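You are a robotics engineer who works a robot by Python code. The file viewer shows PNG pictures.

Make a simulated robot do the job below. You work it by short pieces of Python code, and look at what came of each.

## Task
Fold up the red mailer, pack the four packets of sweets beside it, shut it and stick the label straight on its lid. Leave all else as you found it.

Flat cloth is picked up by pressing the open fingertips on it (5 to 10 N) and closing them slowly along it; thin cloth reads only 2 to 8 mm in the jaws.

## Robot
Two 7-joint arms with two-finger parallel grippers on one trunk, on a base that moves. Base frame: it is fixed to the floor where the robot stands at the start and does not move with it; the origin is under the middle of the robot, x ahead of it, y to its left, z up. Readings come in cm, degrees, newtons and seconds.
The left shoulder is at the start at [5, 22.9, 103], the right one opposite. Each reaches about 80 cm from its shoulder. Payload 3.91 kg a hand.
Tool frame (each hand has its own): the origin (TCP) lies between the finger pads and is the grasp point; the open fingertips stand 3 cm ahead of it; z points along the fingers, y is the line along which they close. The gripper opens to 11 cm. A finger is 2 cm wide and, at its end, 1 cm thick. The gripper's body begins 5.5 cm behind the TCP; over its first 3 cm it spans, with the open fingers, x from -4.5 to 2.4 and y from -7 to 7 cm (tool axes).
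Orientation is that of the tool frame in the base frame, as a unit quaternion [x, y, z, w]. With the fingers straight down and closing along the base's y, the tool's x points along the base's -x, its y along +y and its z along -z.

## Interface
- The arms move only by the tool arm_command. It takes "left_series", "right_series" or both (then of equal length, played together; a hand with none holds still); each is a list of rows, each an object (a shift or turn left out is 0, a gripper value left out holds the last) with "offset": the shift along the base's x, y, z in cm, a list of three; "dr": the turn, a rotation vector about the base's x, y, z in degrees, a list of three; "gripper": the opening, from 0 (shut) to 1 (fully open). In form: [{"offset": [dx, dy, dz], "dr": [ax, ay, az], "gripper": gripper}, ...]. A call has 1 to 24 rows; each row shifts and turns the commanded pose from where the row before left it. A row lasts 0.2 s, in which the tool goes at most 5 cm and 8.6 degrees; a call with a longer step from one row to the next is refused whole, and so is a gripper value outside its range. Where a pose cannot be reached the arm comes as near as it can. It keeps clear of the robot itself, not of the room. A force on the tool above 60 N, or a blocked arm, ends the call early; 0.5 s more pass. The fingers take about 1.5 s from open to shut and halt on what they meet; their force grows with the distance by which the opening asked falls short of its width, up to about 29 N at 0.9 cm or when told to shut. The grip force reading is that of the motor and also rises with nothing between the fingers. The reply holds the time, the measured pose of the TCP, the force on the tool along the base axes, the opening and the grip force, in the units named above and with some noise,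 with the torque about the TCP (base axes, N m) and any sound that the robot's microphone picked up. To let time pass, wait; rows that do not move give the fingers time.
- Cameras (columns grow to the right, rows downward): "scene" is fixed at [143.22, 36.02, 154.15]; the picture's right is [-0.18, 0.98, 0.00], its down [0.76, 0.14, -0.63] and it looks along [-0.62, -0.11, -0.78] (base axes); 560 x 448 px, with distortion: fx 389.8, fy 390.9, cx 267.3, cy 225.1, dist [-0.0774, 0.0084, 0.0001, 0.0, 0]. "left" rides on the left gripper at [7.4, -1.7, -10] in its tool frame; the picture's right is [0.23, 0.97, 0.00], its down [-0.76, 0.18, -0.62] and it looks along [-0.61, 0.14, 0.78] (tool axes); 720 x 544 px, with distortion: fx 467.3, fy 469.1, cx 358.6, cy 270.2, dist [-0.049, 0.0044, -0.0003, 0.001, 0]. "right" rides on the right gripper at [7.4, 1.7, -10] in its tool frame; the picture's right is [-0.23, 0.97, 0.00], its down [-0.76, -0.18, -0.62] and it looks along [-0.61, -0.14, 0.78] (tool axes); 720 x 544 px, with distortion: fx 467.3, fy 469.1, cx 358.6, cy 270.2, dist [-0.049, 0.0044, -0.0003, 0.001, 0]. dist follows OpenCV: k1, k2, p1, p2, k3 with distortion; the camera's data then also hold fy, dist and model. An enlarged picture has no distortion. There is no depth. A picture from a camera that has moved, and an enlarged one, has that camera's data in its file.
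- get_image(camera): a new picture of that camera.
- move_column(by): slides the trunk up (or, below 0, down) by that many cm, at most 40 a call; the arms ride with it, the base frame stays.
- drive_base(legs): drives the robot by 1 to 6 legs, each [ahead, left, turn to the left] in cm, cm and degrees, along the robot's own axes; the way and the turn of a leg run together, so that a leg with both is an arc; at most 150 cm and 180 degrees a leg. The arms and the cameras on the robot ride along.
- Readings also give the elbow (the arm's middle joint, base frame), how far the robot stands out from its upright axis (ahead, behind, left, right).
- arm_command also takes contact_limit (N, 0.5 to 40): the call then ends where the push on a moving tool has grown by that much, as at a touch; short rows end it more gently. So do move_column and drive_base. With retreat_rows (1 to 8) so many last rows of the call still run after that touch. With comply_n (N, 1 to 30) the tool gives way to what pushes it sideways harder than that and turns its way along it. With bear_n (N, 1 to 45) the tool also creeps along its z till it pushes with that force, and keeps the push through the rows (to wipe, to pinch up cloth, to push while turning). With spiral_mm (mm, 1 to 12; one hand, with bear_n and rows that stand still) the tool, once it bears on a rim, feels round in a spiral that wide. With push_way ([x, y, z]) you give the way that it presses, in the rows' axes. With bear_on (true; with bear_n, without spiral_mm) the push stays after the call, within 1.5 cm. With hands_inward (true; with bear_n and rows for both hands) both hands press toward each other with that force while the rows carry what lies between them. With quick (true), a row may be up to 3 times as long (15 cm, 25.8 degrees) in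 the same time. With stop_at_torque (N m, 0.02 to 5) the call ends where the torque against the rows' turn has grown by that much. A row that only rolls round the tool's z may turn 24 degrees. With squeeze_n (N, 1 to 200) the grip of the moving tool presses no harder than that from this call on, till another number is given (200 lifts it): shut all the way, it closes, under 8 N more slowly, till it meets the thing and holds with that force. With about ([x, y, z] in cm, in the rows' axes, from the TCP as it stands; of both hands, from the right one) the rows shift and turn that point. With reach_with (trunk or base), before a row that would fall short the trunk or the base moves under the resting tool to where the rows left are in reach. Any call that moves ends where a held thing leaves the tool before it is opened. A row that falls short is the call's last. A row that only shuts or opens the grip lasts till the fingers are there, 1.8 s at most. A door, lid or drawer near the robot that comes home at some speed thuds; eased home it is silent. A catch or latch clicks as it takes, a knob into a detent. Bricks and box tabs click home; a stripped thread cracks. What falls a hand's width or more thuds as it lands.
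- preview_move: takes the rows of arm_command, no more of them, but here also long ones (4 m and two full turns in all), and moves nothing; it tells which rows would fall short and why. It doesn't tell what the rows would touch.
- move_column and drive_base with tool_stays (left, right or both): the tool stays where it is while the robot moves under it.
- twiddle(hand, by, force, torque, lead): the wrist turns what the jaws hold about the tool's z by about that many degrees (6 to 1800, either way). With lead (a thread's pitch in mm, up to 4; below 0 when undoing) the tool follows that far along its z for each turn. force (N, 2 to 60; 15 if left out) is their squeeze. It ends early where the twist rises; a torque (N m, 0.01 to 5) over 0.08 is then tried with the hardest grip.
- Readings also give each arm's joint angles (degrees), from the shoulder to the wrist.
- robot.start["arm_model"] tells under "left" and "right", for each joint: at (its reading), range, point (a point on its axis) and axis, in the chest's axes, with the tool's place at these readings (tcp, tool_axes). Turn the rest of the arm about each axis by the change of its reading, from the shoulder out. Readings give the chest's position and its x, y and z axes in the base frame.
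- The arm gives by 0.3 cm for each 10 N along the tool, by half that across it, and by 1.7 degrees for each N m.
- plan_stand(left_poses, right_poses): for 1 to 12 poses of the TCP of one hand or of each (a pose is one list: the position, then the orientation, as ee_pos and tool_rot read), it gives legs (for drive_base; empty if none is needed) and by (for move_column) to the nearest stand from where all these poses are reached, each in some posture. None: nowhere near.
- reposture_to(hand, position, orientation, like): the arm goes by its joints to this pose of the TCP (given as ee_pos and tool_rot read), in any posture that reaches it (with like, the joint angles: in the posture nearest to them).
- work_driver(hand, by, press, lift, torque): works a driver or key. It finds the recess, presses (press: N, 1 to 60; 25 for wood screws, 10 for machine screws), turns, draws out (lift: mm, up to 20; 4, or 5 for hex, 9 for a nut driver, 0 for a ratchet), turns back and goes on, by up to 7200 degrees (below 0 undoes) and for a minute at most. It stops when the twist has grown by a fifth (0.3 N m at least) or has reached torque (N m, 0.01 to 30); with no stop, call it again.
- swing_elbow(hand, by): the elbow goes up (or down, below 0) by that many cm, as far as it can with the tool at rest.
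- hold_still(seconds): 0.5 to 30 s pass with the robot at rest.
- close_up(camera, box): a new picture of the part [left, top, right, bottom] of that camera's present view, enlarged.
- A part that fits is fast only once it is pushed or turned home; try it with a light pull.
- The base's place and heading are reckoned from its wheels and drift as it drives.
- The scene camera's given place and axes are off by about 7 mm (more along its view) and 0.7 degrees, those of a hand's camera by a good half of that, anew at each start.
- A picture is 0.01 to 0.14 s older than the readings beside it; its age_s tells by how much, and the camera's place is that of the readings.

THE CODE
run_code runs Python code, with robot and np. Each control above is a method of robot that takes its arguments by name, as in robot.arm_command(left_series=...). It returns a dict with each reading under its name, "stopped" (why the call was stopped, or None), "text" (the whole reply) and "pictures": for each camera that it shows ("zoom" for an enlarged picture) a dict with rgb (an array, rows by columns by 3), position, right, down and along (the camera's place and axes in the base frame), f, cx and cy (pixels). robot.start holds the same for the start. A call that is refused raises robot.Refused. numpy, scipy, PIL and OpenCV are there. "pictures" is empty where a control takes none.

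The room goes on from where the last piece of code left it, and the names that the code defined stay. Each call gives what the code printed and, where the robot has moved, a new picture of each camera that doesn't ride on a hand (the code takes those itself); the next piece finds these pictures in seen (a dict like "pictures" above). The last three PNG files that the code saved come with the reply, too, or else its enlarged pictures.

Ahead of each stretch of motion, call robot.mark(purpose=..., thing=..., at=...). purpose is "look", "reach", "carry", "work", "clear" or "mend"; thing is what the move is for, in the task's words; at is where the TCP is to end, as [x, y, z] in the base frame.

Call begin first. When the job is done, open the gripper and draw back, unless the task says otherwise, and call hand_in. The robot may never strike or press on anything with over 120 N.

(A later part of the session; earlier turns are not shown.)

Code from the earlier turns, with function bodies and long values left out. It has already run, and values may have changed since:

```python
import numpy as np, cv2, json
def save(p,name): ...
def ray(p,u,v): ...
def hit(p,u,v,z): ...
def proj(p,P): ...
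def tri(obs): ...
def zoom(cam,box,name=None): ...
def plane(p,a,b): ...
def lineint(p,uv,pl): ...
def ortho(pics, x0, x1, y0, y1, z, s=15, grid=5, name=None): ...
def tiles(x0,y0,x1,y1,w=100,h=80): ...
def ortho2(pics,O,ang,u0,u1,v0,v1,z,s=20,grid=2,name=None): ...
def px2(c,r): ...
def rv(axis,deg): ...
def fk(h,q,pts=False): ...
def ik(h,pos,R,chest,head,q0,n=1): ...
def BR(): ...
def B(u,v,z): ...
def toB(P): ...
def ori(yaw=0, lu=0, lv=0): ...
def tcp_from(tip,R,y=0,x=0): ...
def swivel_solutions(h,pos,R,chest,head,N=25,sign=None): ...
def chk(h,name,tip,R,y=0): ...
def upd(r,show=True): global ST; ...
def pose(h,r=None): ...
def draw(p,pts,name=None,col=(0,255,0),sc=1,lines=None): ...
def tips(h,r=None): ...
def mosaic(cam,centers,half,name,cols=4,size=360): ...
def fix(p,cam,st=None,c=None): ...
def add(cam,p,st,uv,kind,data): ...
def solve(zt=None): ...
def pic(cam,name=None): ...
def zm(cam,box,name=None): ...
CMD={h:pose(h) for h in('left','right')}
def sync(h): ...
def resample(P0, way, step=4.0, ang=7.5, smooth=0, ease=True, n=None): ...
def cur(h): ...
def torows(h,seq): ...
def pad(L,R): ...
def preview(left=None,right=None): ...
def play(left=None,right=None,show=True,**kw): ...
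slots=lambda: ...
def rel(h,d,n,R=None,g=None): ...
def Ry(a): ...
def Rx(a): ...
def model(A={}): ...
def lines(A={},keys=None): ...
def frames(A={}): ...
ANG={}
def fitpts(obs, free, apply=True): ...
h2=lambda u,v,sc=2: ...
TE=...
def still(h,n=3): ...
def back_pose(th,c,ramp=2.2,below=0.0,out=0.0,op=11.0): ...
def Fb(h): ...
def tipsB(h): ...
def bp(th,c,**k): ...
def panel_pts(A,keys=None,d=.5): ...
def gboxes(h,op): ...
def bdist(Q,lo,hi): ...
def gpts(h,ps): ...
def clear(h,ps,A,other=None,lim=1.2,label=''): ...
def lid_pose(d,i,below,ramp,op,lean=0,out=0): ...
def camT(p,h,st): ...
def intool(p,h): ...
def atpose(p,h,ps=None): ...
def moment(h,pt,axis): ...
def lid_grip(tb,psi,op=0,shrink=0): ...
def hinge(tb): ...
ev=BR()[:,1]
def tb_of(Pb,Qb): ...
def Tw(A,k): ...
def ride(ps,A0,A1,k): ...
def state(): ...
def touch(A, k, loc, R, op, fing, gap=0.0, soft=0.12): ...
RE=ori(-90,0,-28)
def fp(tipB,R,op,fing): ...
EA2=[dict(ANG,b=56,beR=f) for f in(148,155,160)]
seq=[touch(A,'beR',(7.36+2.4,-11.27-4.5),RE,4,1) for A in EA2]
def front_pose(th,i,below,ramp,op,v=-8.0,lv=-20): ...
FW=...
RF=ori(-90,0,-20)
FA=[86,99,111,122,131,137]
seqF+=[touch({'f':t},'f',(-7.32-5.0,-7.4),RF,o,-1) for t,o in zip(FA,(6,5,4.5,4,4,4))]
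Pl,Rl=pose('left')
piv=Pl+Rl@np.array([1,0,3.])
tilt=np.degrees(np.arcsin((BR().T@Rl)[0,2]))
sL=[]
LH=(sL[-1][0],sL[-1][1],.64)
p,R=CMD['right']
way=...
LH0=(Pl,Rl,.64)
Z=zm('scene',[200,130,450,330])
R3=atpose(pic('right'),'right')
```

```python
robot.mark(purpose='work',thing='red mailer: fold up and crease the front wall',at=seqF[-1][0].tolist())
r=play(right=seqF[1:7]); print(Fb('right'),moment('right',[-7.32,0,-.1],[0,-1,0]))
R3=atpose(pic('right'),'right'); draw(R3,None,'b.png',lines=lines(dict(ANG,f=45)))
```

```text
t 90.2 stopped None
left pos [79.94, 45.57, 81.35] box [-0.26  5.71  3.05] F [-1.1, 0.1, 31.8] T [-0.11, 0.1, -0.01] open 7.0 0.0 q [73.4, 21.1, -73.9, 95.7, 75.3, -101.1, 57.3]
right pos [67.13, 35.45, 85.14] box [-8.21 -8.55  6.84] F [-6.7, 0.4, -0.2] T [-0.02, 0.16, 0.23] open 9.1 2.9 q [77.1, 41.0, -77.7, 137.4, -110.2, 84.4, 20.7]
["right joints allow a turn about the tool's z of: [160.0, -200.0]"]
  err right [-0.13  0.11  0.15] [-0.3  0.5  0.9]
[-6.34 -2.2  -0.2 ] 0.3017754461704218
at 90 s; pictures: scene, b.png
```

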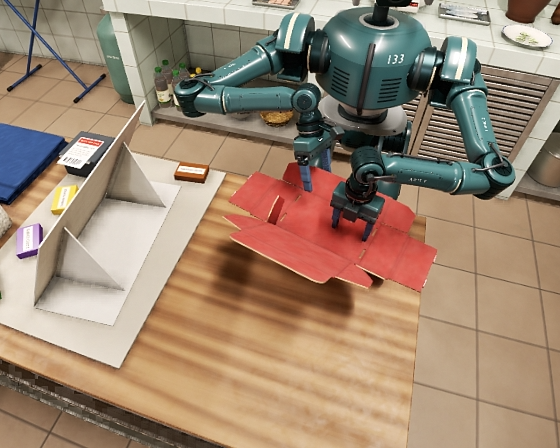

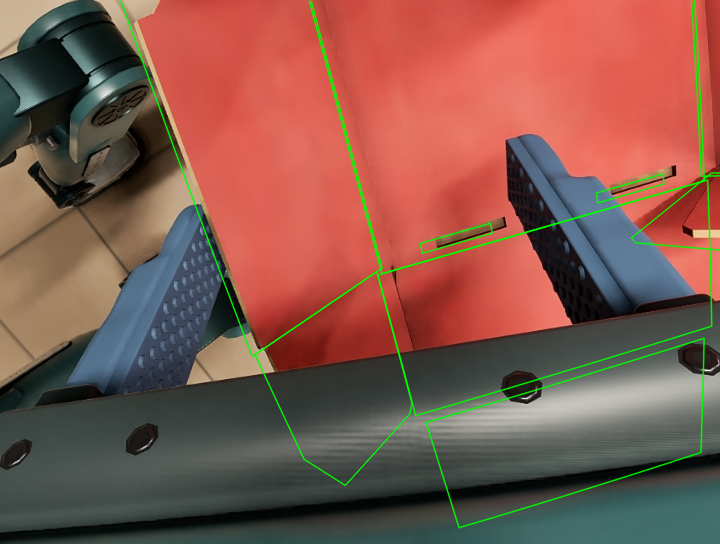

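```python
Z=zm('scene',[200,130,450,330]); draw(Z,None,'a.png',sc=2,lines=lines(dict(ANG,f=45)))
L3=atpose(pic('left'),'left'); draw(L3,None,'b.png',lines=lines(dict(ANG,f=45)))
```

```text
at 90 s; pictures: a.png, b.png
```

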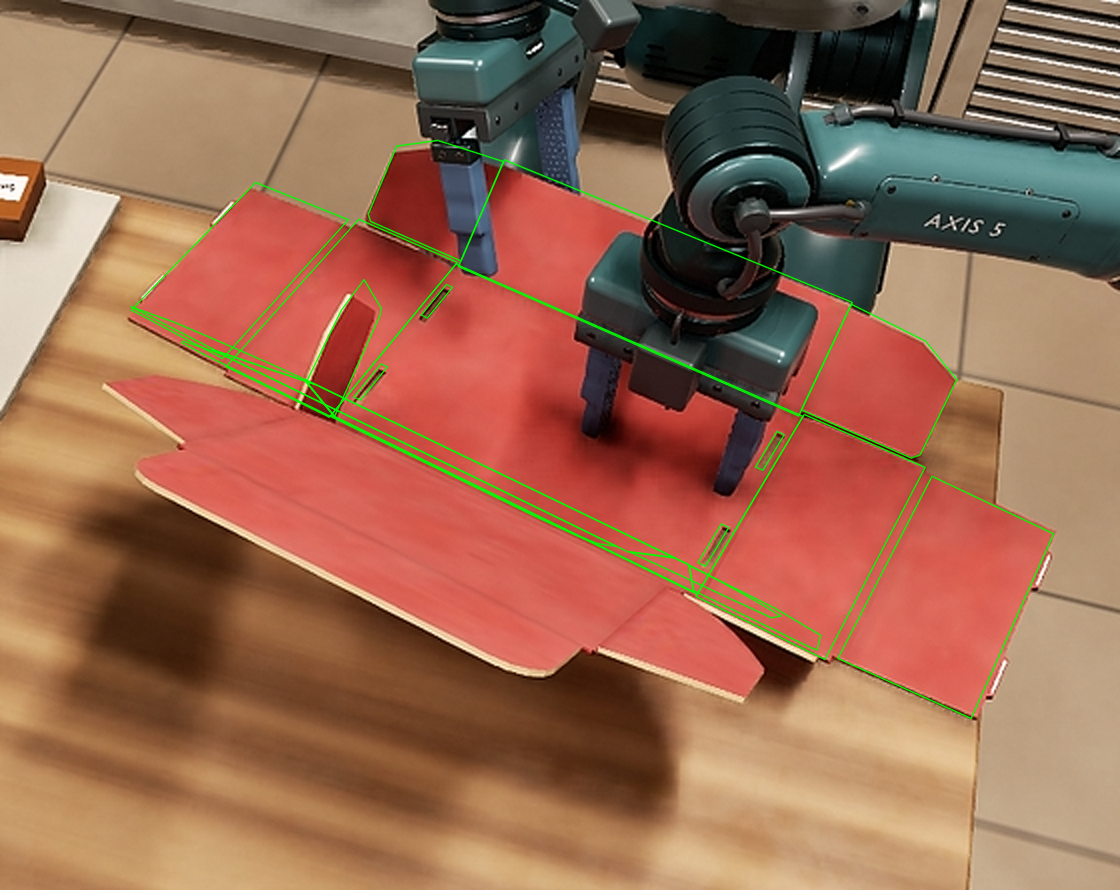

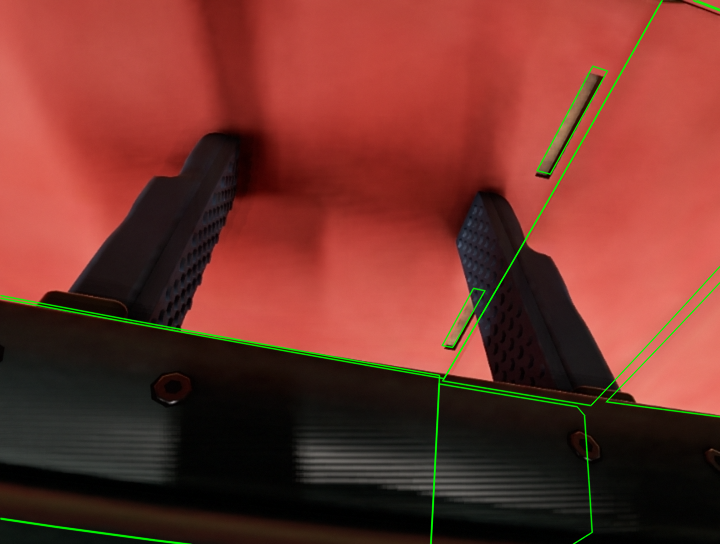

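```python
ANG.update(f=45,b=53,beR=80)
fitpts([(Z,h2(128,319),'iR',(6.82,-26.22)),(Z,h2(252,189),'iR',(-6.82,-26.22)),(Z,h2(1053,532),'iL',(-6.82,26.22)),(Z,h2(976,716),'iL',(6.82,26.22)),(Z,h2(958,380),'feL',(-12.7,18.2)),(Z,h2(393,151),'feR',(-12.7,-18.2)),
 (Z,h2(744,697),'dL',(26.1,16.64)),(Z,h2(106,384),'dR',(26.1,-16.64)),(Z,h2(816,658),'beL',(12.72,18.2)),(Z,h2(350,296),'beR',(14.03,-15.8)),(Z,h2(374,307),'beR',(12.72,-18.2)),(L3,(535,176),'base',(-2.37,10.68)),(L3,(591,72),'base',(-5.45,10.68))],['x','y','a','f','b','lid','beR'])
eu=BR()[:,0]; ev=BR()[:,1]
seqF=[front_pose(*a) for a in FW]; RF=ori(-90,0,-20)
seqF+=[touch({'f':t},'f',(-7.32-5.0,-7.4),RF,o,-1) for t,o in zip(FA,(6,5,4.5,4,4,4))]
r=play(left=still('left',2),bear_n=42,push_way=[0,0,-1],bear_on=True,show=False)
r=play(right=seqF[7:]+[seqF[-1]]*2); print(Fb('right'),moment('right',[-7.32,0,-.1],[0,-1,0]))
R3=atpose(pic('right'),'right'); draw(R3,None,'b.png',lines=lines(dict(ANG,f=137)))
Z=zm('scene',[200,130,450,330]); draw(Z,None,'a.png',sc=2,lines=lines(dict(ANG,f=137)))
```

```text
{'x': np.float64(78.35), 'y': np.float64(40.22), 'a': np.float64(-21.98), 'f': np.float64(44.06), 'b': np.float64(61.67), 'lid': np.float64(-27.42), 'beR': np.float64(92.33)} res [0.15 0.11 0.17 0.25 0.11 0.04 0.11 0.12 0.88 1.41 0.82 0.08 0.07]
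t 93.0 stopped None
left pos [79.94, 45.57, 81.35] box [-0.52  5.56  3.05] F [-1.2, 0.0, 40.9] T [-0.07, 0.15, 0.03] open 7.0 0.0 q [73.3, 21.1, -73.9, 95.7, 75.2, -101.0, 57.2]
right pos [73.69, 34.05, 85.36] box [-2.01 -7.46  7.06] F [-3.3, -0.1, 2.0] T [0.01, 0.13, 0.05] open 4.03 1.9 q [76.4, 40.6, -73.9, 117.4, -95.1, 80.9, -1.0]
["right joints allow a turn about the tool's z of: [170.0, -170.0]"]
  err right [-0.23  0.05  0.47] [0.1 0.3 0.4]
[-3.02 -1.33  2.  ] 0.19837910223889227
at 93 s; pictures: scene, b.png, a.png
```

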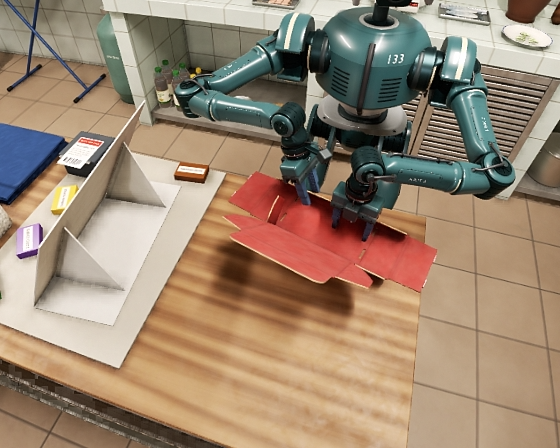

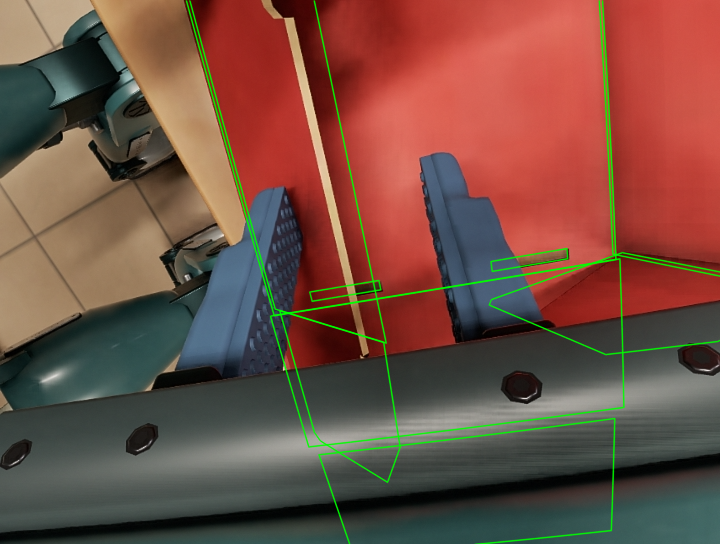

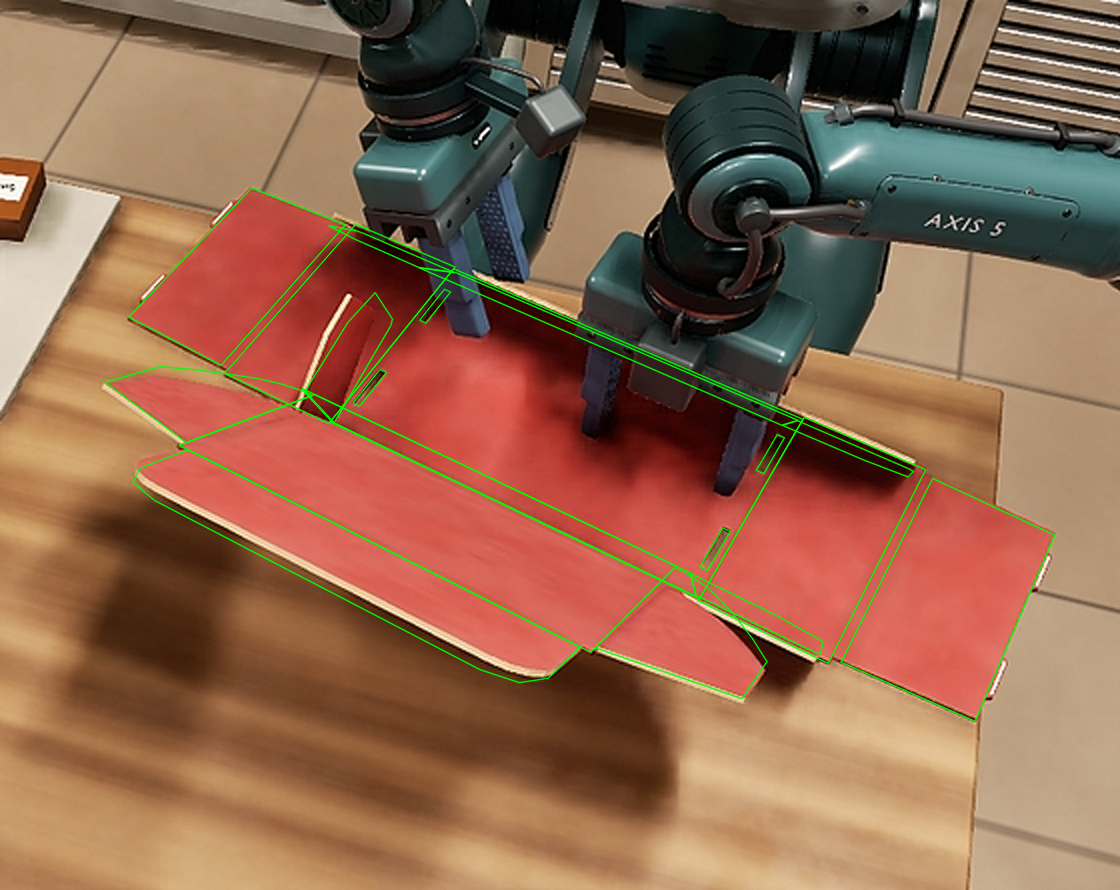

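```python
ANG.update(b=53,lid=-12,beR=80)
e1=touch({'f':146},'f',(-7.32-5.0,-7.4),RF,4,-1)
r=play(right=[e1]*3,show=False); print(Fb('right'),moment('right',[-7.32,0,-.1],[0,-1,0]))
R3=atpose(pic('right'),'right'); draw(R3,None,'b.png',lines=lines(dict(ANG,f=137)))
RE=ori(-90,0,-24)
back=[touch({'f':t},'f',(-7.32-5.0,-7.4-d),RF,4,-1) for t,d in((125,0),(105,.3),(85,1.2))]
s0=fp((-10.8,-15.6,3.2),RE,4,-1)
way=resample(back[-1],[fp((-10.6,-11,4.0),RE,4,-1),s0],step=2.5)
robot.mark(purpose='reach',thing='red mailer: right front ear',at=s0[0].tolist())
preview(right=back+way)
r=play(right=back+way)
Z=zm('scene',[200,130,450,330]); draw(Z,None,'a.png',sc=2,lines=lines(dict(ANG,f=72)))
R3=atpose(pic('right'),'right'); draw(R3,None,'c.png',lines=lines(dict(ANG,f=72)))
```

```text
[-4.73 -2.45  5.3 ] 0.38124245495411113
preview: every row is in reach
t 95.7 stopped None
left pos [79.95, 45.57, 81.35] box [-0.52  5.56  3.05] F [-1.6, 0.0, 41.8] T [0.0, 0.15, 0.04] open 7.0 0.1 q [73.5, 21.1, -73.7, 95.8, 75.4, -101.2, 57.3]
right pos [63.85, 28.05, 84.3] box [ -8.89 -16.71   6.  ] F [0.4, 0.4, -0.1] T [0.0, 0.03, 0.0] open 3.98 0.2 q [70.8, 65.0, -71.9, 140.7, -94.2, 72.4, -1.4]
["right joints allow a turn about the tool's z of: [170.0, -170.0]"]
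  err right [-0.09  0.11  0.06] [ 0.2 -0.3  0.1]
at 96 s; pictures: scene, b.png, a.png, c.png
```

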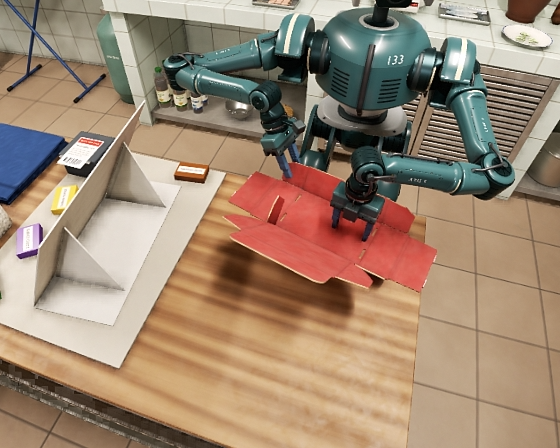

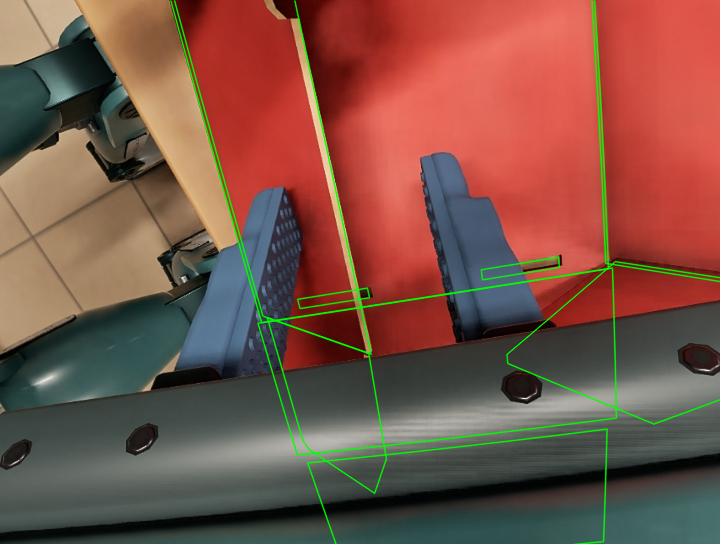

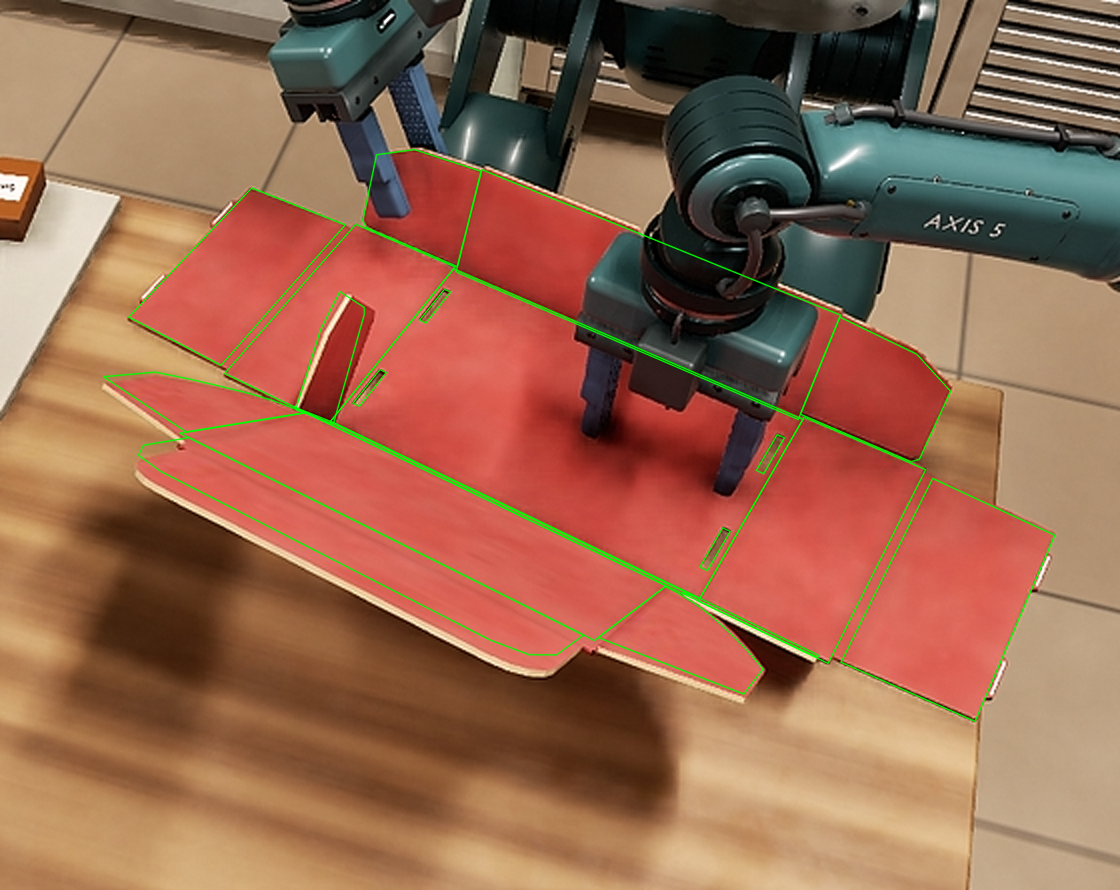

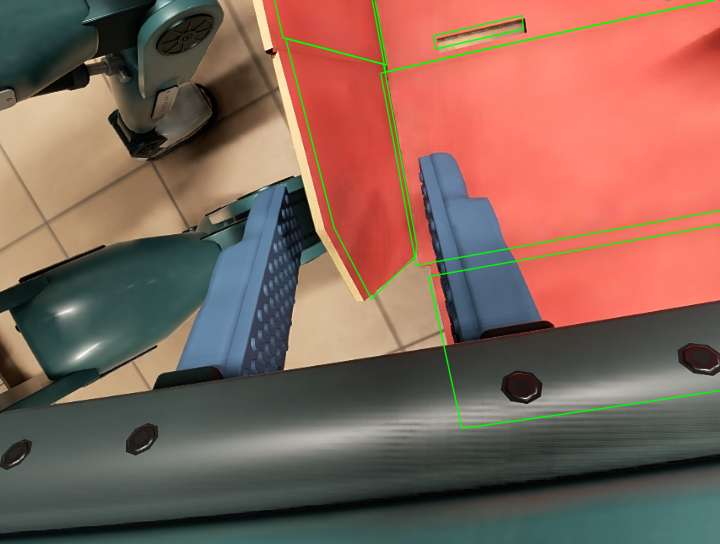

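```python
ANG.update(f=70.5,b=52,lid=-13,beR=82)
phis=[2,20,38,56,74,92,108,123,137,149,159,166]; tfs=[72,75,77,77,75,72,69,66,64,62,61,60]
EA=[dict(ANG,f=t,feR=f) for f,t in zip(phis,tfs)]
seqE=[touch(A,'feR',(-7.32-2.7,-11.27-4.4),RE,3.4,-1) for A in EA]
for ps,A in zip(seqE,EA): clear('right',ps,A,LH,lim=.8,label=str(A['feR'])+str(toB(ps[0]+ps[1]@[0,-ps[2]*5.5,3])))
preview(right=seqE)
robot.mark(purpose='work',thing='red mailer: fold the right front ear in',at=seqE[-1][0].tolist())
r=play(right=seqE); print(Fb('right'))
Z=zm('scene',[200,130,450,330]); draw(Z,None,'a.png',sc=2,lines=lines(EA[-1]))
R3=atpose(pic('right'),'right'); draw(R3,None,'c.png',lines=lines(EA[-1]))
```

```text
2[ -8.19 -16.46   2.1 ] zmin 1.7 f-/feR -0.21; F-/feR -0.59
20[ -6.72 -16.38   2.45] zmin 2.0 f-/feR 0.07; F-/feR 0.08
38[ -5.42 -15.76   2.7 ] zmin 2.3 f-/feR 0.28; F-/feR 0.52
56[ -4.46 -14.79   2.92] zmin 2.5 f-/feR 0.28
74[ -3.88 -13.59   3.18] zmin 2.8 f-/feR 0.27
92[ -3.46 -12.21   3.42] zmin 3.0 f-/feR 0.29
108[ -3.52 -11.01   3.54] zmin 3.1 f-/feR 0.26
123[-4.08 -9.94  3.5 ] zmin 3.1 f-/feR 0.24
137[-4.8  -9.08  3.29] zmin 2.9 f-/feR 0.22
149[-5.56 -8.49  3.02] zmin 2.6 f-/feR 0.21
159[-6.19 -7.99  2.78] zmin 2.4 f-/feR 0.23
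166[-6.69 -7.22  2.78] zmin 2.4 f-/feR 0.20
preview: every row is in reach
t 98.5 stopped None
left pos [79.95, 45.57, 81.35] box [-0.52  5.56  3.05] F [-3.5, 0.0, 42.4] T [0.03, 0.14, 0.05] open 7.0 0.0 q [73.4, 21.1, -73.8, 95.7, 75.3, -101.1, 57.3]
right pos [70.66, 34.45, 84.3] box [-4.97 -8.23  6.  ] F [0.0, -1.5, 1.0] T [-0.05, 0.0, 0.05] open 3.4 0.1 q [73.6, 45.2, -74.7, 126.0, -98.6, 75.6, 3.2]
["right joints allow a turn about the tool's z of: [170.0, -170.0]"]
  err right [0.02 0.22 0.48] [ 0.  -0.1  0.1]
[ 0.56 -1.39  1.  ]
at 98 s; pictures: scene, a.png, c.png
```

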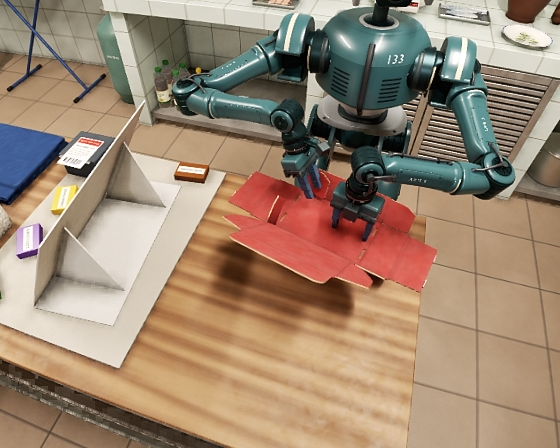

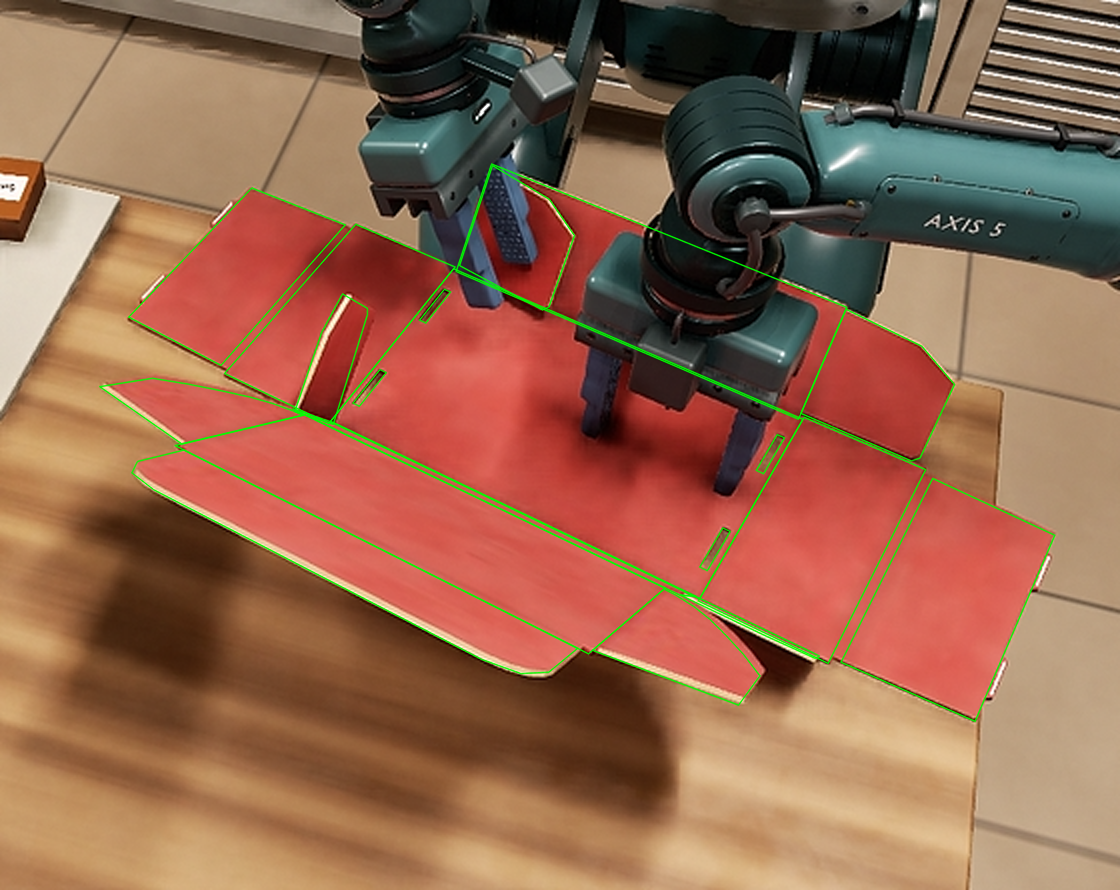

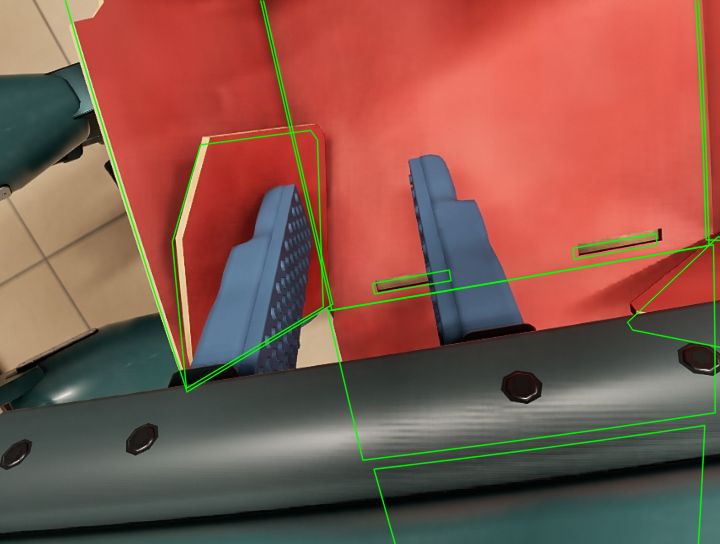

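```python
ANG.update(f=61,feR=84)
print([toB(t) for t in TE])
def side_pose(s,th,r,below,lean,u):
    # shut fingers as a ramp under the free edge; s=-1 right (yaw -90), s=+1 left (yaw 0)
    t=np.radians(th); R=ori(-90 if s<0 else 0,0,s*lean); E=B(u,s*(11.5+r*np.cos(t)),-.12+r*np.sin(t))
    off=np.array([-1,0,0]) if s<0 else np.array([0,1,0])
    return (E+R@(off+[0,0,below-3]),R,0.)
SW=[(0,15.4,1.7,33,-6.6),(0,14.72,1.7,33,-6.6),(3,14.5,1.7,33,-6.6),(9,14.3,1.7,33,-6.6),(17,14.05,1.8,33,-6.5),(27,13.85,2.0,33,-6.3),(38,13.7,2.3,31,-6),(49,13.7,2.7,28,-5.6),(60,13.8,3.0,25,-5.2)]
seqS=[side_pose(-1,*a) for a in SW]
RS=ori(-90,0,-22)
seqS+=[touch({'sR':t,'rR':d},'iR',(u,-19.27-2.6),RS,0,0) for t,d,u in((58,28,-4.8),(68,28,-4.4),(78,28,-4),(88,28,-4),(96,28,-4))]
p,R=CMD['right']
rel1=[touch(dict(ANG,f=63,feR=150),'feR',(-7.32-3.2,-11.27-4.4),RE,3.4,-1),touch(dict(ANG,f=66,feR=128),'feR',(-7.32-4.5,-11.27-4.4),RE,3.4,-1),touch(dict(ANG,f=68,feR=104),'feR',(-7.32-5,-11.27-4.4),RE,3.4,-1),touch(dict(ANG,f=68,feR=80),'feR',(-7.32-4.6,-11.27-4.4),RE,2.5,-1,gap=.3)]
way=resample(rel1[-1],[fp((-6,-20,4.5),seqS[0][1],1,0),fp((-6.6,-27.6,2.0),seqS[0][1],0,0),seqS[0]],step=3,smooth=1)
for ps in rel1+way: clear('right',ps,ANG,LH,lim=.8,label='way'+str(toB(ps[0]+3*ps[1][:,2])))
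for ps in seqS: print(toB(ps[0]+3*ps[1][:,2]))
clear('right',seqS[-1],dict(ANG,sR=96,rR=28),LH,lim=.8)
preview(right=rel1+way+seqS[1:])
```

```text
[array([ -1.99, -31.71,  -0.2 ]), array([-11.68,   8.94,  -0.2 ]), array([20.63, 30.18, -0.2 ]), array([-11.61,  21.74,  -0.2 ])]
way[-4.08 -8.45  3.42] zmin 3.0 F-/feR 0.08
way[-3.3  -9.61  5.06] zmin 4.7 f-/feR 0.08; F-/feR -0.26
way[ -2.73 -11.31   5.75] zmin 5.3 f-/feR -0.47; F-/feR 0.48
way[ -3.65 -13.44   5.35] zmin 4.9 f+/feR 0.73
way[ -4.2  -15.01   5.13] zmin 4.7 
way[ -4.98 -17.15   4.86] zmin 4.4 
way[ -5.72 -19.63   4.45] zmin 3.9 
way[ -6.15 -22.25   3.74] zmin 3.2 
way[ -6.39 -24.91   2.89] zmin 2.3 
way[ -6.55 -26.78   1.55] zmin 1.0 
way[ -6.6  -27.13  -0.38] zmin -0.9 f+/iR 0.18; f-/iR 0.18
way[ -6.6  -26.81  -2.09] zmin -2.6 f+/iR 0.64; f-/iR 0.64
[ -6.6  -26.81  -2.09]
[ -6.6  -26.13  -2.09]
[ -6.6  -25.89  -1.33]
[ -6.6  -25.54   0.15]
[ -6.5  -24.79   1.93]
[ -6.3  -23.59   3.95]
[ -6.   -21.97   5.83]
[ -5.6  -20.1    7.37]
[ -5.2  -18.04   8.69]
[ -4.8  -16.78   8.75]
[ -4.4  -15.11   9.37]
[ -4.   -13.36   9.68]
[ -4.   -11.58   9.69]
[ -4.   -10.17   9.47]
 zmin 9.1 f+/iR 0.27; f-/iR 0.28
Traceback (most recent call last):
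  File "code60", line 19, in <module>
    preview(right=rel1+way+seqS[1:])
    ~~~~~~~^^^^^^^^^^^^^^^^^^^^^^^^^
  File "code15", line 45, in preview
    r=robot.preview_move(**kw); print('preview:',r['text']); return r
Refused: the rows must be a list of 1 to 24 entries
at 98 s; pictures: none, as the robot has not moved
```

```python
R_=seqS[0][1]
way=resample(rel1[-1],[fp((-6,-20,4.5),R_,1,0),fp((-6.6,-28.2,2.2),R_,0,0),fp((-6.6,-28.2,-.2),R_,0,0),seqS[0]],step=3,smooth=0)
for ps in way: clear('right',ps,ANG,LH,lim=.8,label='way'+str(toB(ps[0]+3*ps[1][:,2])))
pv=preview(right=rel1[1::2]+way+seqS[1:-1])
if 'every row' in pv['text']:
    robot.mark(purpose='reach',thing='red mailer: right side wall',at=seqS[0][0].tolist())
    r=play(right=rel1+way); print(tipsB('right')[[0,3,4,7]],Fb('right'))
    Z=zm('scene',[200,130,450,330]); draw(Z,None,'a.png',sc=2,lines=lines(ANG))
    R3=atpose(pic('right'),'right'); draw(R3,None,'c.png',lines=lines(ANG))
```

```text
way[ -4.12 -14.75   5.17] zmin 4.7 
way[ -5.05 -17.35   4.83] zmin 4.3 
way[ -5.99 -19.97   4.5 ] zmin 4.0 
way[ -6.21 -22.81   3.71] zmin 3.2 
way[ -6.41 -25.65   2.91] zmin 2.4 
way[ -6.6  -28.2    1.89] zmin 1.3 
way[ -6.6  -27.69  -0.9 ] zmin -1.4 f+/iR 0.72; f-/iR 0.72
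way[ -6.6  -26.81  -2.09] zmin -2.6 f+/iR 0.64; f-/iR 0.64
preview: every row is in reach
t 101.2 stopped None
left pos [79.95, 45.57, 81.35] box [-0.52  5.56  3.05] F [-2.1, 0.8, 41.8] T [-0.06, 0.18, 0.02] open 7.0 0.0 q [73.4, 21.1, -73.8, 95.7, 75.3, -101.1, 57.3]
right pos [61.44, 16.39, 78.97] box [ -6.76 -28.42   0.67] F [0.1, 0.5, -0.2] T [-0.01, 0.01, -0.04] open 0.0 22.7 q [53.9, 94.2, -73.7, 133.5, -77.9, 48.7, -46.5]
["right joints allow a turn about the tool's z of: [210.0, -120.0]"]
  err right [-0.16  0.02  0.24] [-0.1 -0.2  0.4]
[[ -6.77 -25.96  -1.31]
 [ -7.77 -25.96  -1.31]
 [ -6.77 -25.96  -1.31]
 [ -5.77 -25.95  -1.3 ]] [-0.09  0.5  -0.2 ]
at 101 s; pictures: scene, a.png, c.png
```

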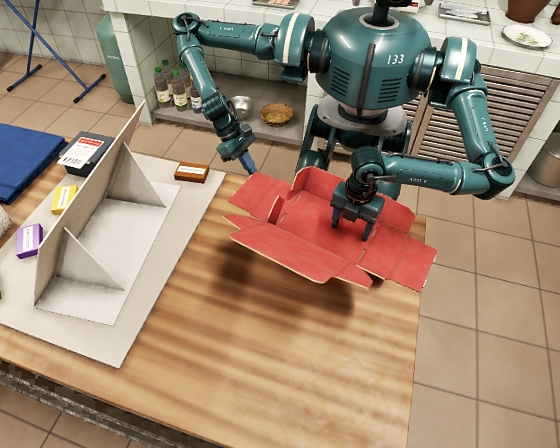

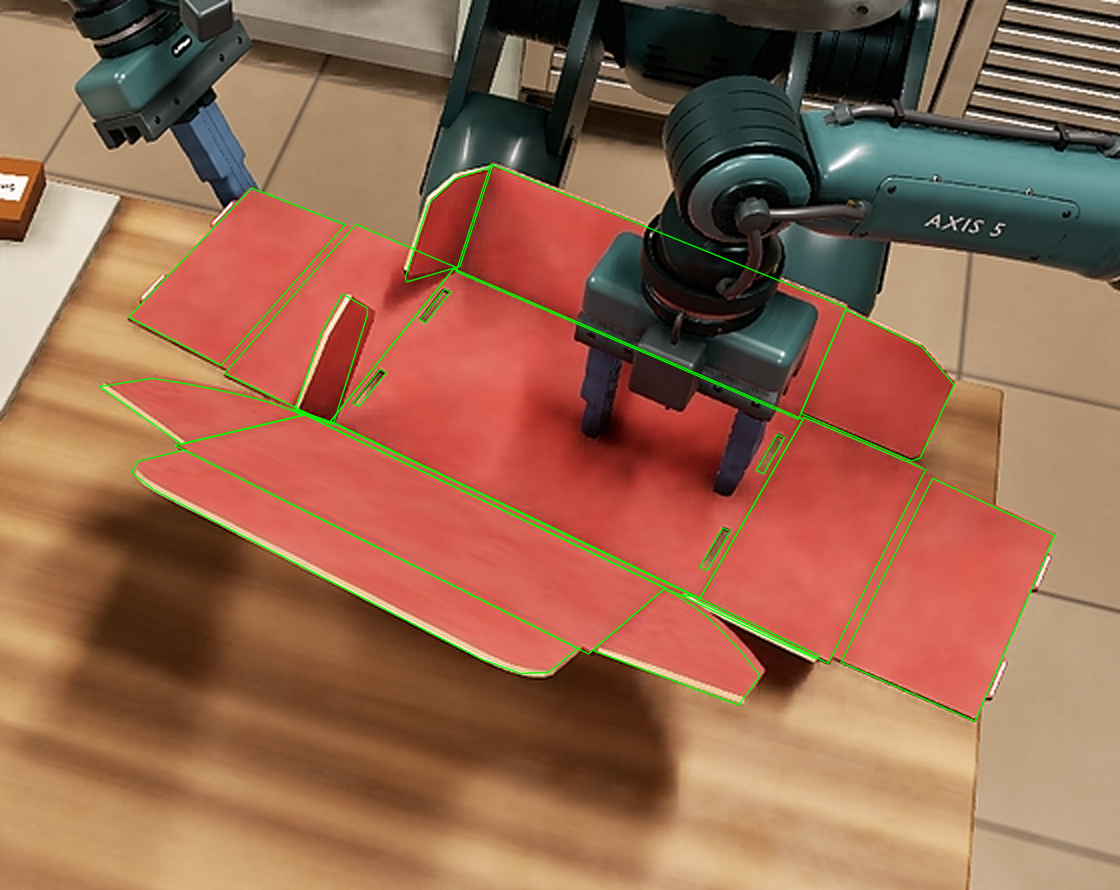

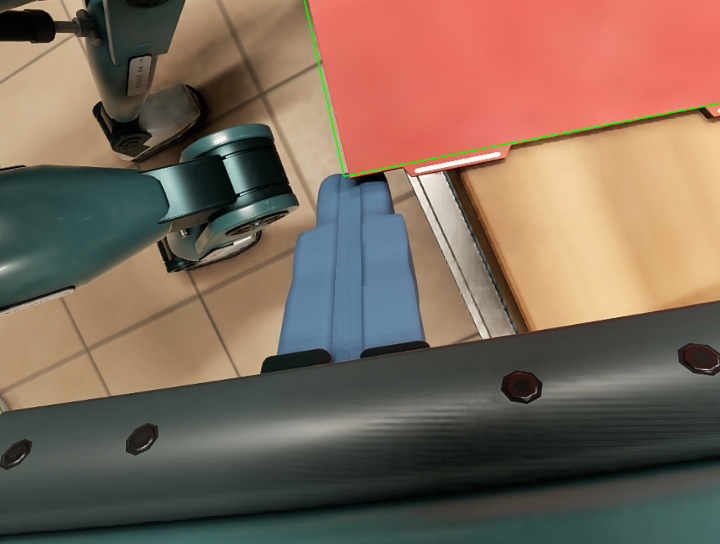

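```python
seq=[(p+eu*.3,R,g) for p,R,g in seqS[1:-1]]
robot.mark(purpose='work',thing='red mailer: raise the right side wall',at=seq[-1][0].tolist())
r=play(right=seq); print(Fb('right'),moment('right',[0,-11.5,-.1],[1,0,0]))
A=dict(ANG,sR=90,rR=22,feR=90,beR=90)
Z=zm('scene',[200,130,450,330]); draw(Z,None,'a.png',sc=2,lines=lines(A))
R3=atpose(pic('right'),'right'); draw(R3,None,'c.png',lines=lines(A))
```

```text
t 104.1 stopped None
left pos [79.97, 45.59, 81.35] box [-0.5   5.59  3.05] F [-1.8, 0.4, 42.3] T [-0.05, 0.15, 0.08] open 7.02 0.1 q [73.3, 21.1, -73.9, 95.7, 75.2, -101.0, 57.3]
right pos [70.25, 29.93, 91.0] box [ -3.66 -12.57  12.7 ] F [-0.3, -1.2, -0.2] T [-0.03, 0.01, 0.05] open 0.0 23.2 q [80.0, 51.0, -66.5, 125.6, -85.1, 84.6, -1.8]
["right joints allow a turn about the tool's z of: [170.0, -170.0]"]
  err right [0.04 0.13 0.23] [-0.1  0.   0.4]
[ 0.17 -1.23 -0.2 ] 0.12738698196168494
at 104 s; pictures: scene, a.png, c.png
```

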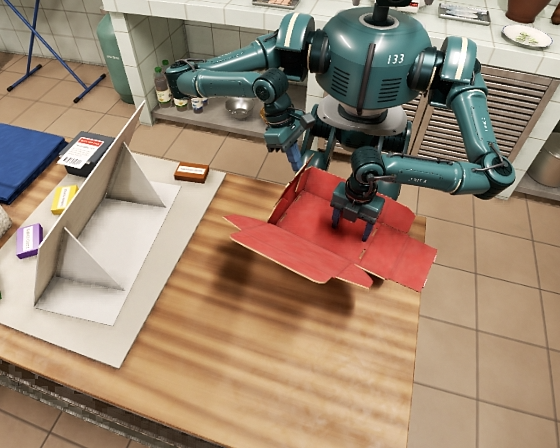

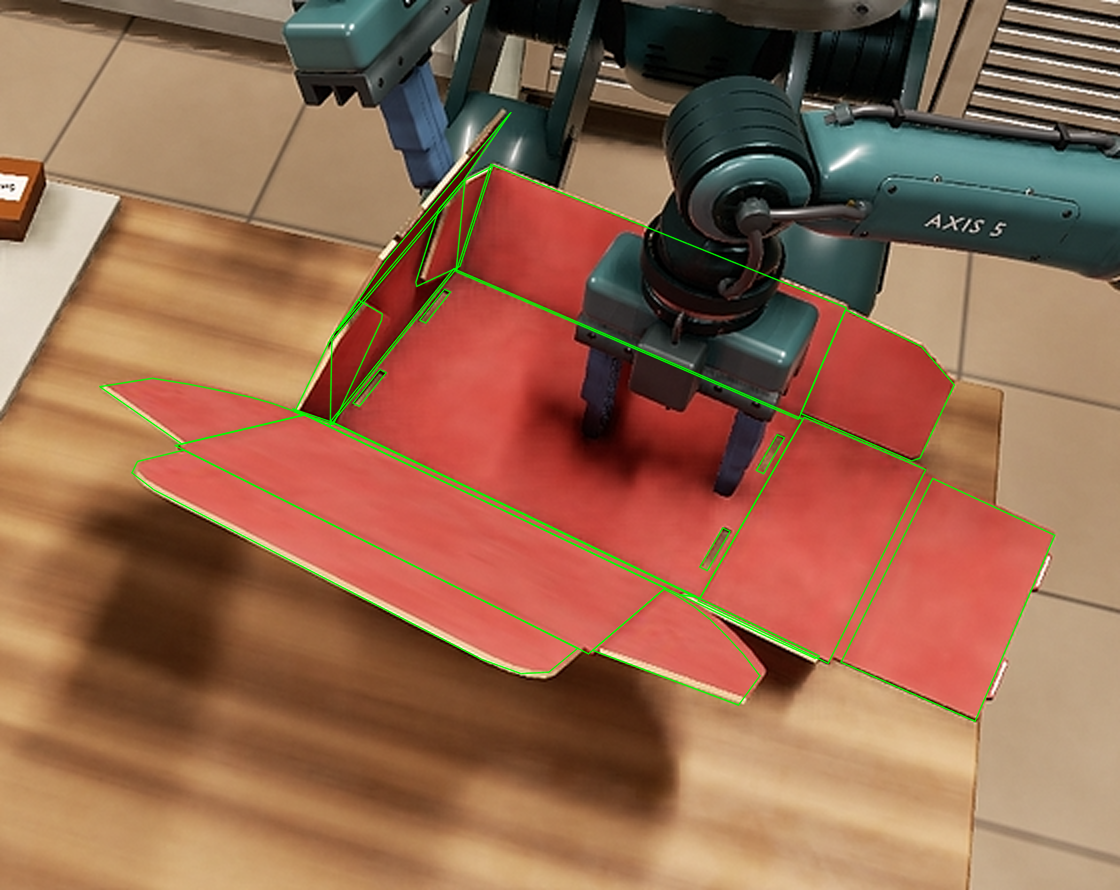

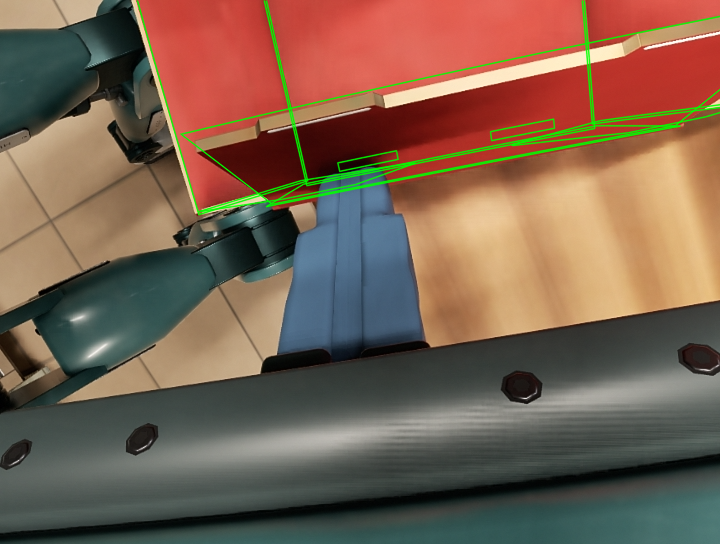

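```python
ANG.update(sR=47,rR=8,feR=85,beR=84)
RHd=ori(-90,0,-4)
hold=(tcp_from(B(0,-7.0,.55),RHd),RHd,8.5/11); RHP=(hold[0]-[0,0,.5],RHd,8.5/11)
relR=resample(cur('right'),[fp((-3,-15,11.3),RS,0,0),fp((-2,-17.2,13.2),RS,0,0),fp((-1,-15.5,15.8),RS,2,0)],step=2.2)
sR=resample(relR[-1],[fp((0,-9,13),ori(-90,0,-12),6,0),fp((0,-7.2,6),RHd,8.5,0),hold],step=2.6,smooth=1)
RLE=ori(0,0,24)
phis=[8,26,45,64,82,100,116,130,142,152,160,165]; tbs=[54,58,61,61,59,56,54,53,52,51,51,51]
EB=[dict(ANG,b=t,beL=f) for f,t in zip(phis,tbs)]
seqB=[touch(A,'beL',(7.36+2.7,11.27+4.4),RLE,0,0) for A in EB]
b0=fp((12.6,17.0,2.0),RLE,0,0)
Pl,Rl=pose('left'); CMD['left']=(Pl-[0,0,1.2],Rl)
sL=resample(cur('left'),[(Pl+[0,0,1.0],Rl,.64),fp((0,8.5,6),ori(0,0,10),5,0),fp((6,19,8),RLE,1,0),fp((12.4,21.5,4.5),RLE,0,0),fp((12.6,20.5,2.4),RLE,0,0),b0],step=3.0,smooth=0)
print(len(sL),len(sR))
n=len(sL); sR2=[relR[-1]]*2+resample(relR[-1],[fp((0,-9,13),ori(-90,0,-12),6,0),fp((0,-7.2,6),RHd,8.5,0),hold],n=n-2,smooth=1)
for a,b in zip(sL,sR2): clear('left',a,ANG,b,lim=.8,label='L'); clear('right',b,ANG,lim=.8,label='  R')
for ps,A in zip(seqB,EB): clear('left',ps,A,RHP,lim=.8,label=str(A['beL'])+str(toB(ps[0]+3*ps[1][:,2])))
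```

```text
13 9
L zmin 0.3 f+/base 0.29; f-/base 0.48
  R zmin 15.4 
L zmin 2.5 
  R zmin 15.4 
L zmin 4.6 
  R zmin 15.0 
L zmin 5.6 
  R zmin 14.4 
L zmin 6.0 
  R zmin 13.6 
L zmin 6.4 
  R zmin 12.7 
L zmin 6.9 
  R zmin 11.2 
L zmin 7.1 
  R zmin 9.4 
L zmin 5.9 
  R zmin 7.5 
L zmin 4.7 
  R zmin 5.5 
L zmin 2.7 
  R zmin 3.5 
L zmin 1.8 
  R zmin 1.7 
L zmin 1.6 f-/beL 0.62; F-/beL 0.50
  R zmin 0.5 f+/base 0.48; f-/base 0.48
8[ 9.59 16.56  1.94] zmin 1.5 f+/beL -0.30; f-/beL -0.45; F+/beL -0.24; F-/beL -0.42
26[ 8.28 16.21  2.72] zmin 2.3 f+/beL 0.27; f-/beL -0.11; F+/beL 0.06; F-/beL -0.66
45[ 7.05 15.42  3.3 ] zmin 2.9 f-/beL 0.23; F-/beL -0.12
64[ 6.27 14.27  3.74] zmin 3.3 f-/beL 0.28; F-/beL 0.24
82[ 5.8  12.99  4.04] zmin 3.6 f-/beL 0.28; F-/beL 0.63
100[ 4.42 11.61  4.17] zmin 3.8 f-/beL 0.30
116[ 4.69 10.41  4.05] zmin 3.6 f-/beL 0.28
130[5.21 9.49 3.74] zmin 3.3 f-/beL 0.28
142[5.78 8.82 3.37] zmin 3.0 f+/beL 0.69; f-/beL 0.28
152[6.33 8.32 3.02] zmin 2.6 f+/beL 0.53; f-/beL 0.28
160[6.74 7.7  2.85] zmin 2.4 f+/beL 0.36; f-/beL 0.27; body/hand 2.92
165[7.04 6.98 2.86] zmin 2.5 f+/beL 0.28; f-/beL 0.29; body/hand 2.41
at 104 s; pictures: none, as the robot has not moved
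```

```python
robot.mark(purpose='clear',thing='red mailer: right side wall',at=relR[-1][0].tolist())
pv=preview(right=relR+sR2[2:]); 
r=play(right=relR,show=False)
pv=preview(sL,sR2)
Z=zm('scene',[200,130,450,330]); draw(Z,None,'b.png',sc=2,lines=lines(ANG))
```

```text
preview: every row is in reach
preview: every row is in reach
at 106 s; pictures: scene, b.png
```

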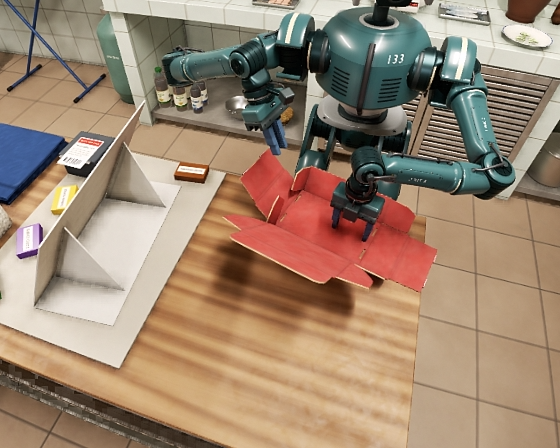

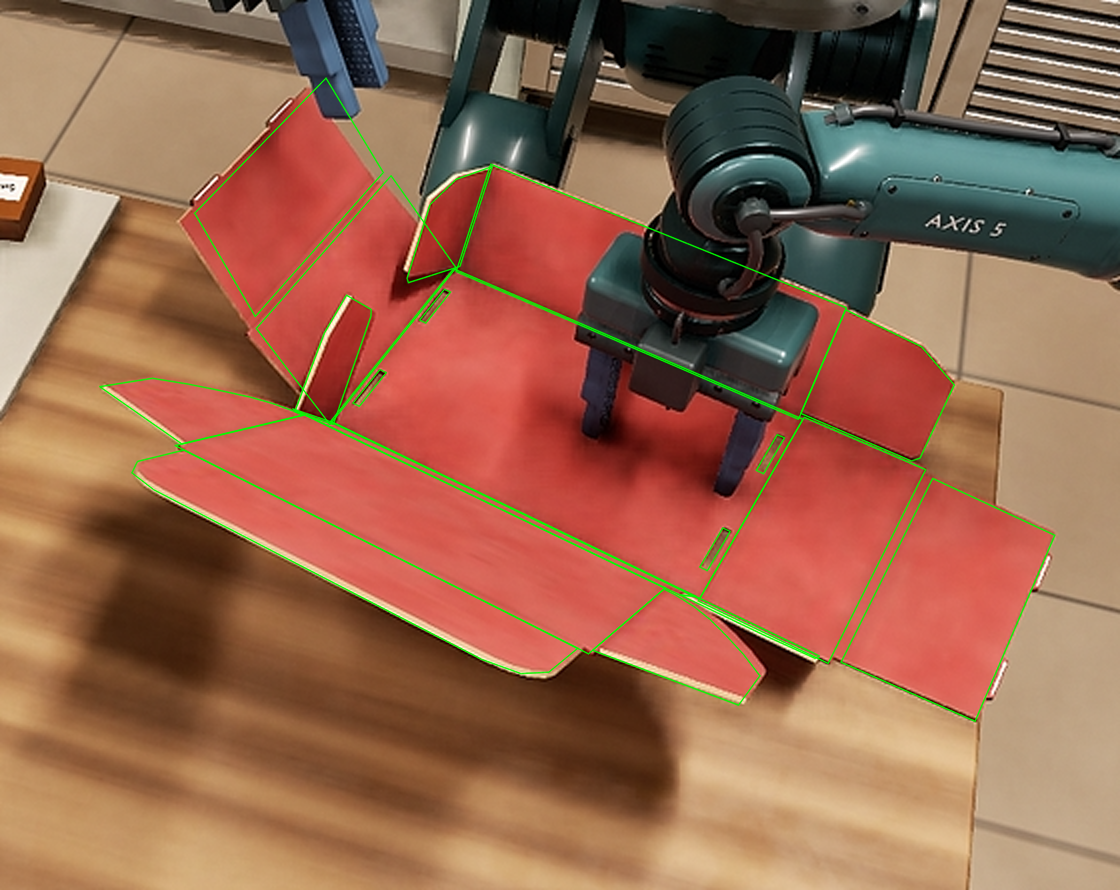

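```python
ANG.update(sR=42,rR=8)
up=[(Pl+[0,0,.1],Rl,None),(Pl+[0,0,1.2],Rl,.6)]
sL=up+resample(up[-1],[fp((0,8.5,6),ori(0,0,10),5,0),fp((6,19,8),RLE,1,0),fp((12.4,21.5,4.5),RLE,0,0),fp((12.6,20.5,2.6),RLE,0,0)],step=3.0,smooth=0)
n=len(sL); sR2=[relR[-1]]*3+resample(relR[-1],[fp((0,-9,13),ori(-90,0,-12),6,0),fp((0,-7.2,6),RHd,8.5,0),hold],n=n-3,smooth=1)
for a,b in zip(sL,sR2): clear('left',a,ANG,b,lim=.3,label='L')
robot.mark(purpose='reach',thing='red mailer: base (right hand) and left back ear (left hand)',at=sL[-1][0].tolist())
r=play(sL,sR2)
robot.mark(purpose='work',thing='red mailer: hold the base down',at=RHP[0].tolist())
r=play(right=still('right',2),bear_n=28,push_way=[0,0,-1],bear_on=True); print(tipsB('right')[[0,1,4,5]])
Z=zm('scene',[200,130,450,330]); draw(Z,None,'a.png',sc=2,lines=lines(ANG))
L3=atpose(pic('left'),'left'); draw(L3,None,'b.png',lines=lines(ANG))
R3=atpose(pic('right'),'right'); draw(R3,None,'c.png',lines=lines(ANG))
```

```text
Traceback (most recent call last):
  File "code65", line 6, in <module>
    for a,b in zip(sL,sR2): clear('left',a,ANG,b,lim=.3,label='L')
                            ~~~~~^^^^^^^^^^^^^^^^^^^^^^^^^^^^^^^^^
  File "code30", line 28, in clear
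    for n,(lo,hi) in gboxes(h,ps[2]*11).items():
                              ~~~~~^~~
TypeError: unsupported operand type(s) for *: 'NoneType' and 'int'
at 106 s; pictures: none, as the robot has not moved
```

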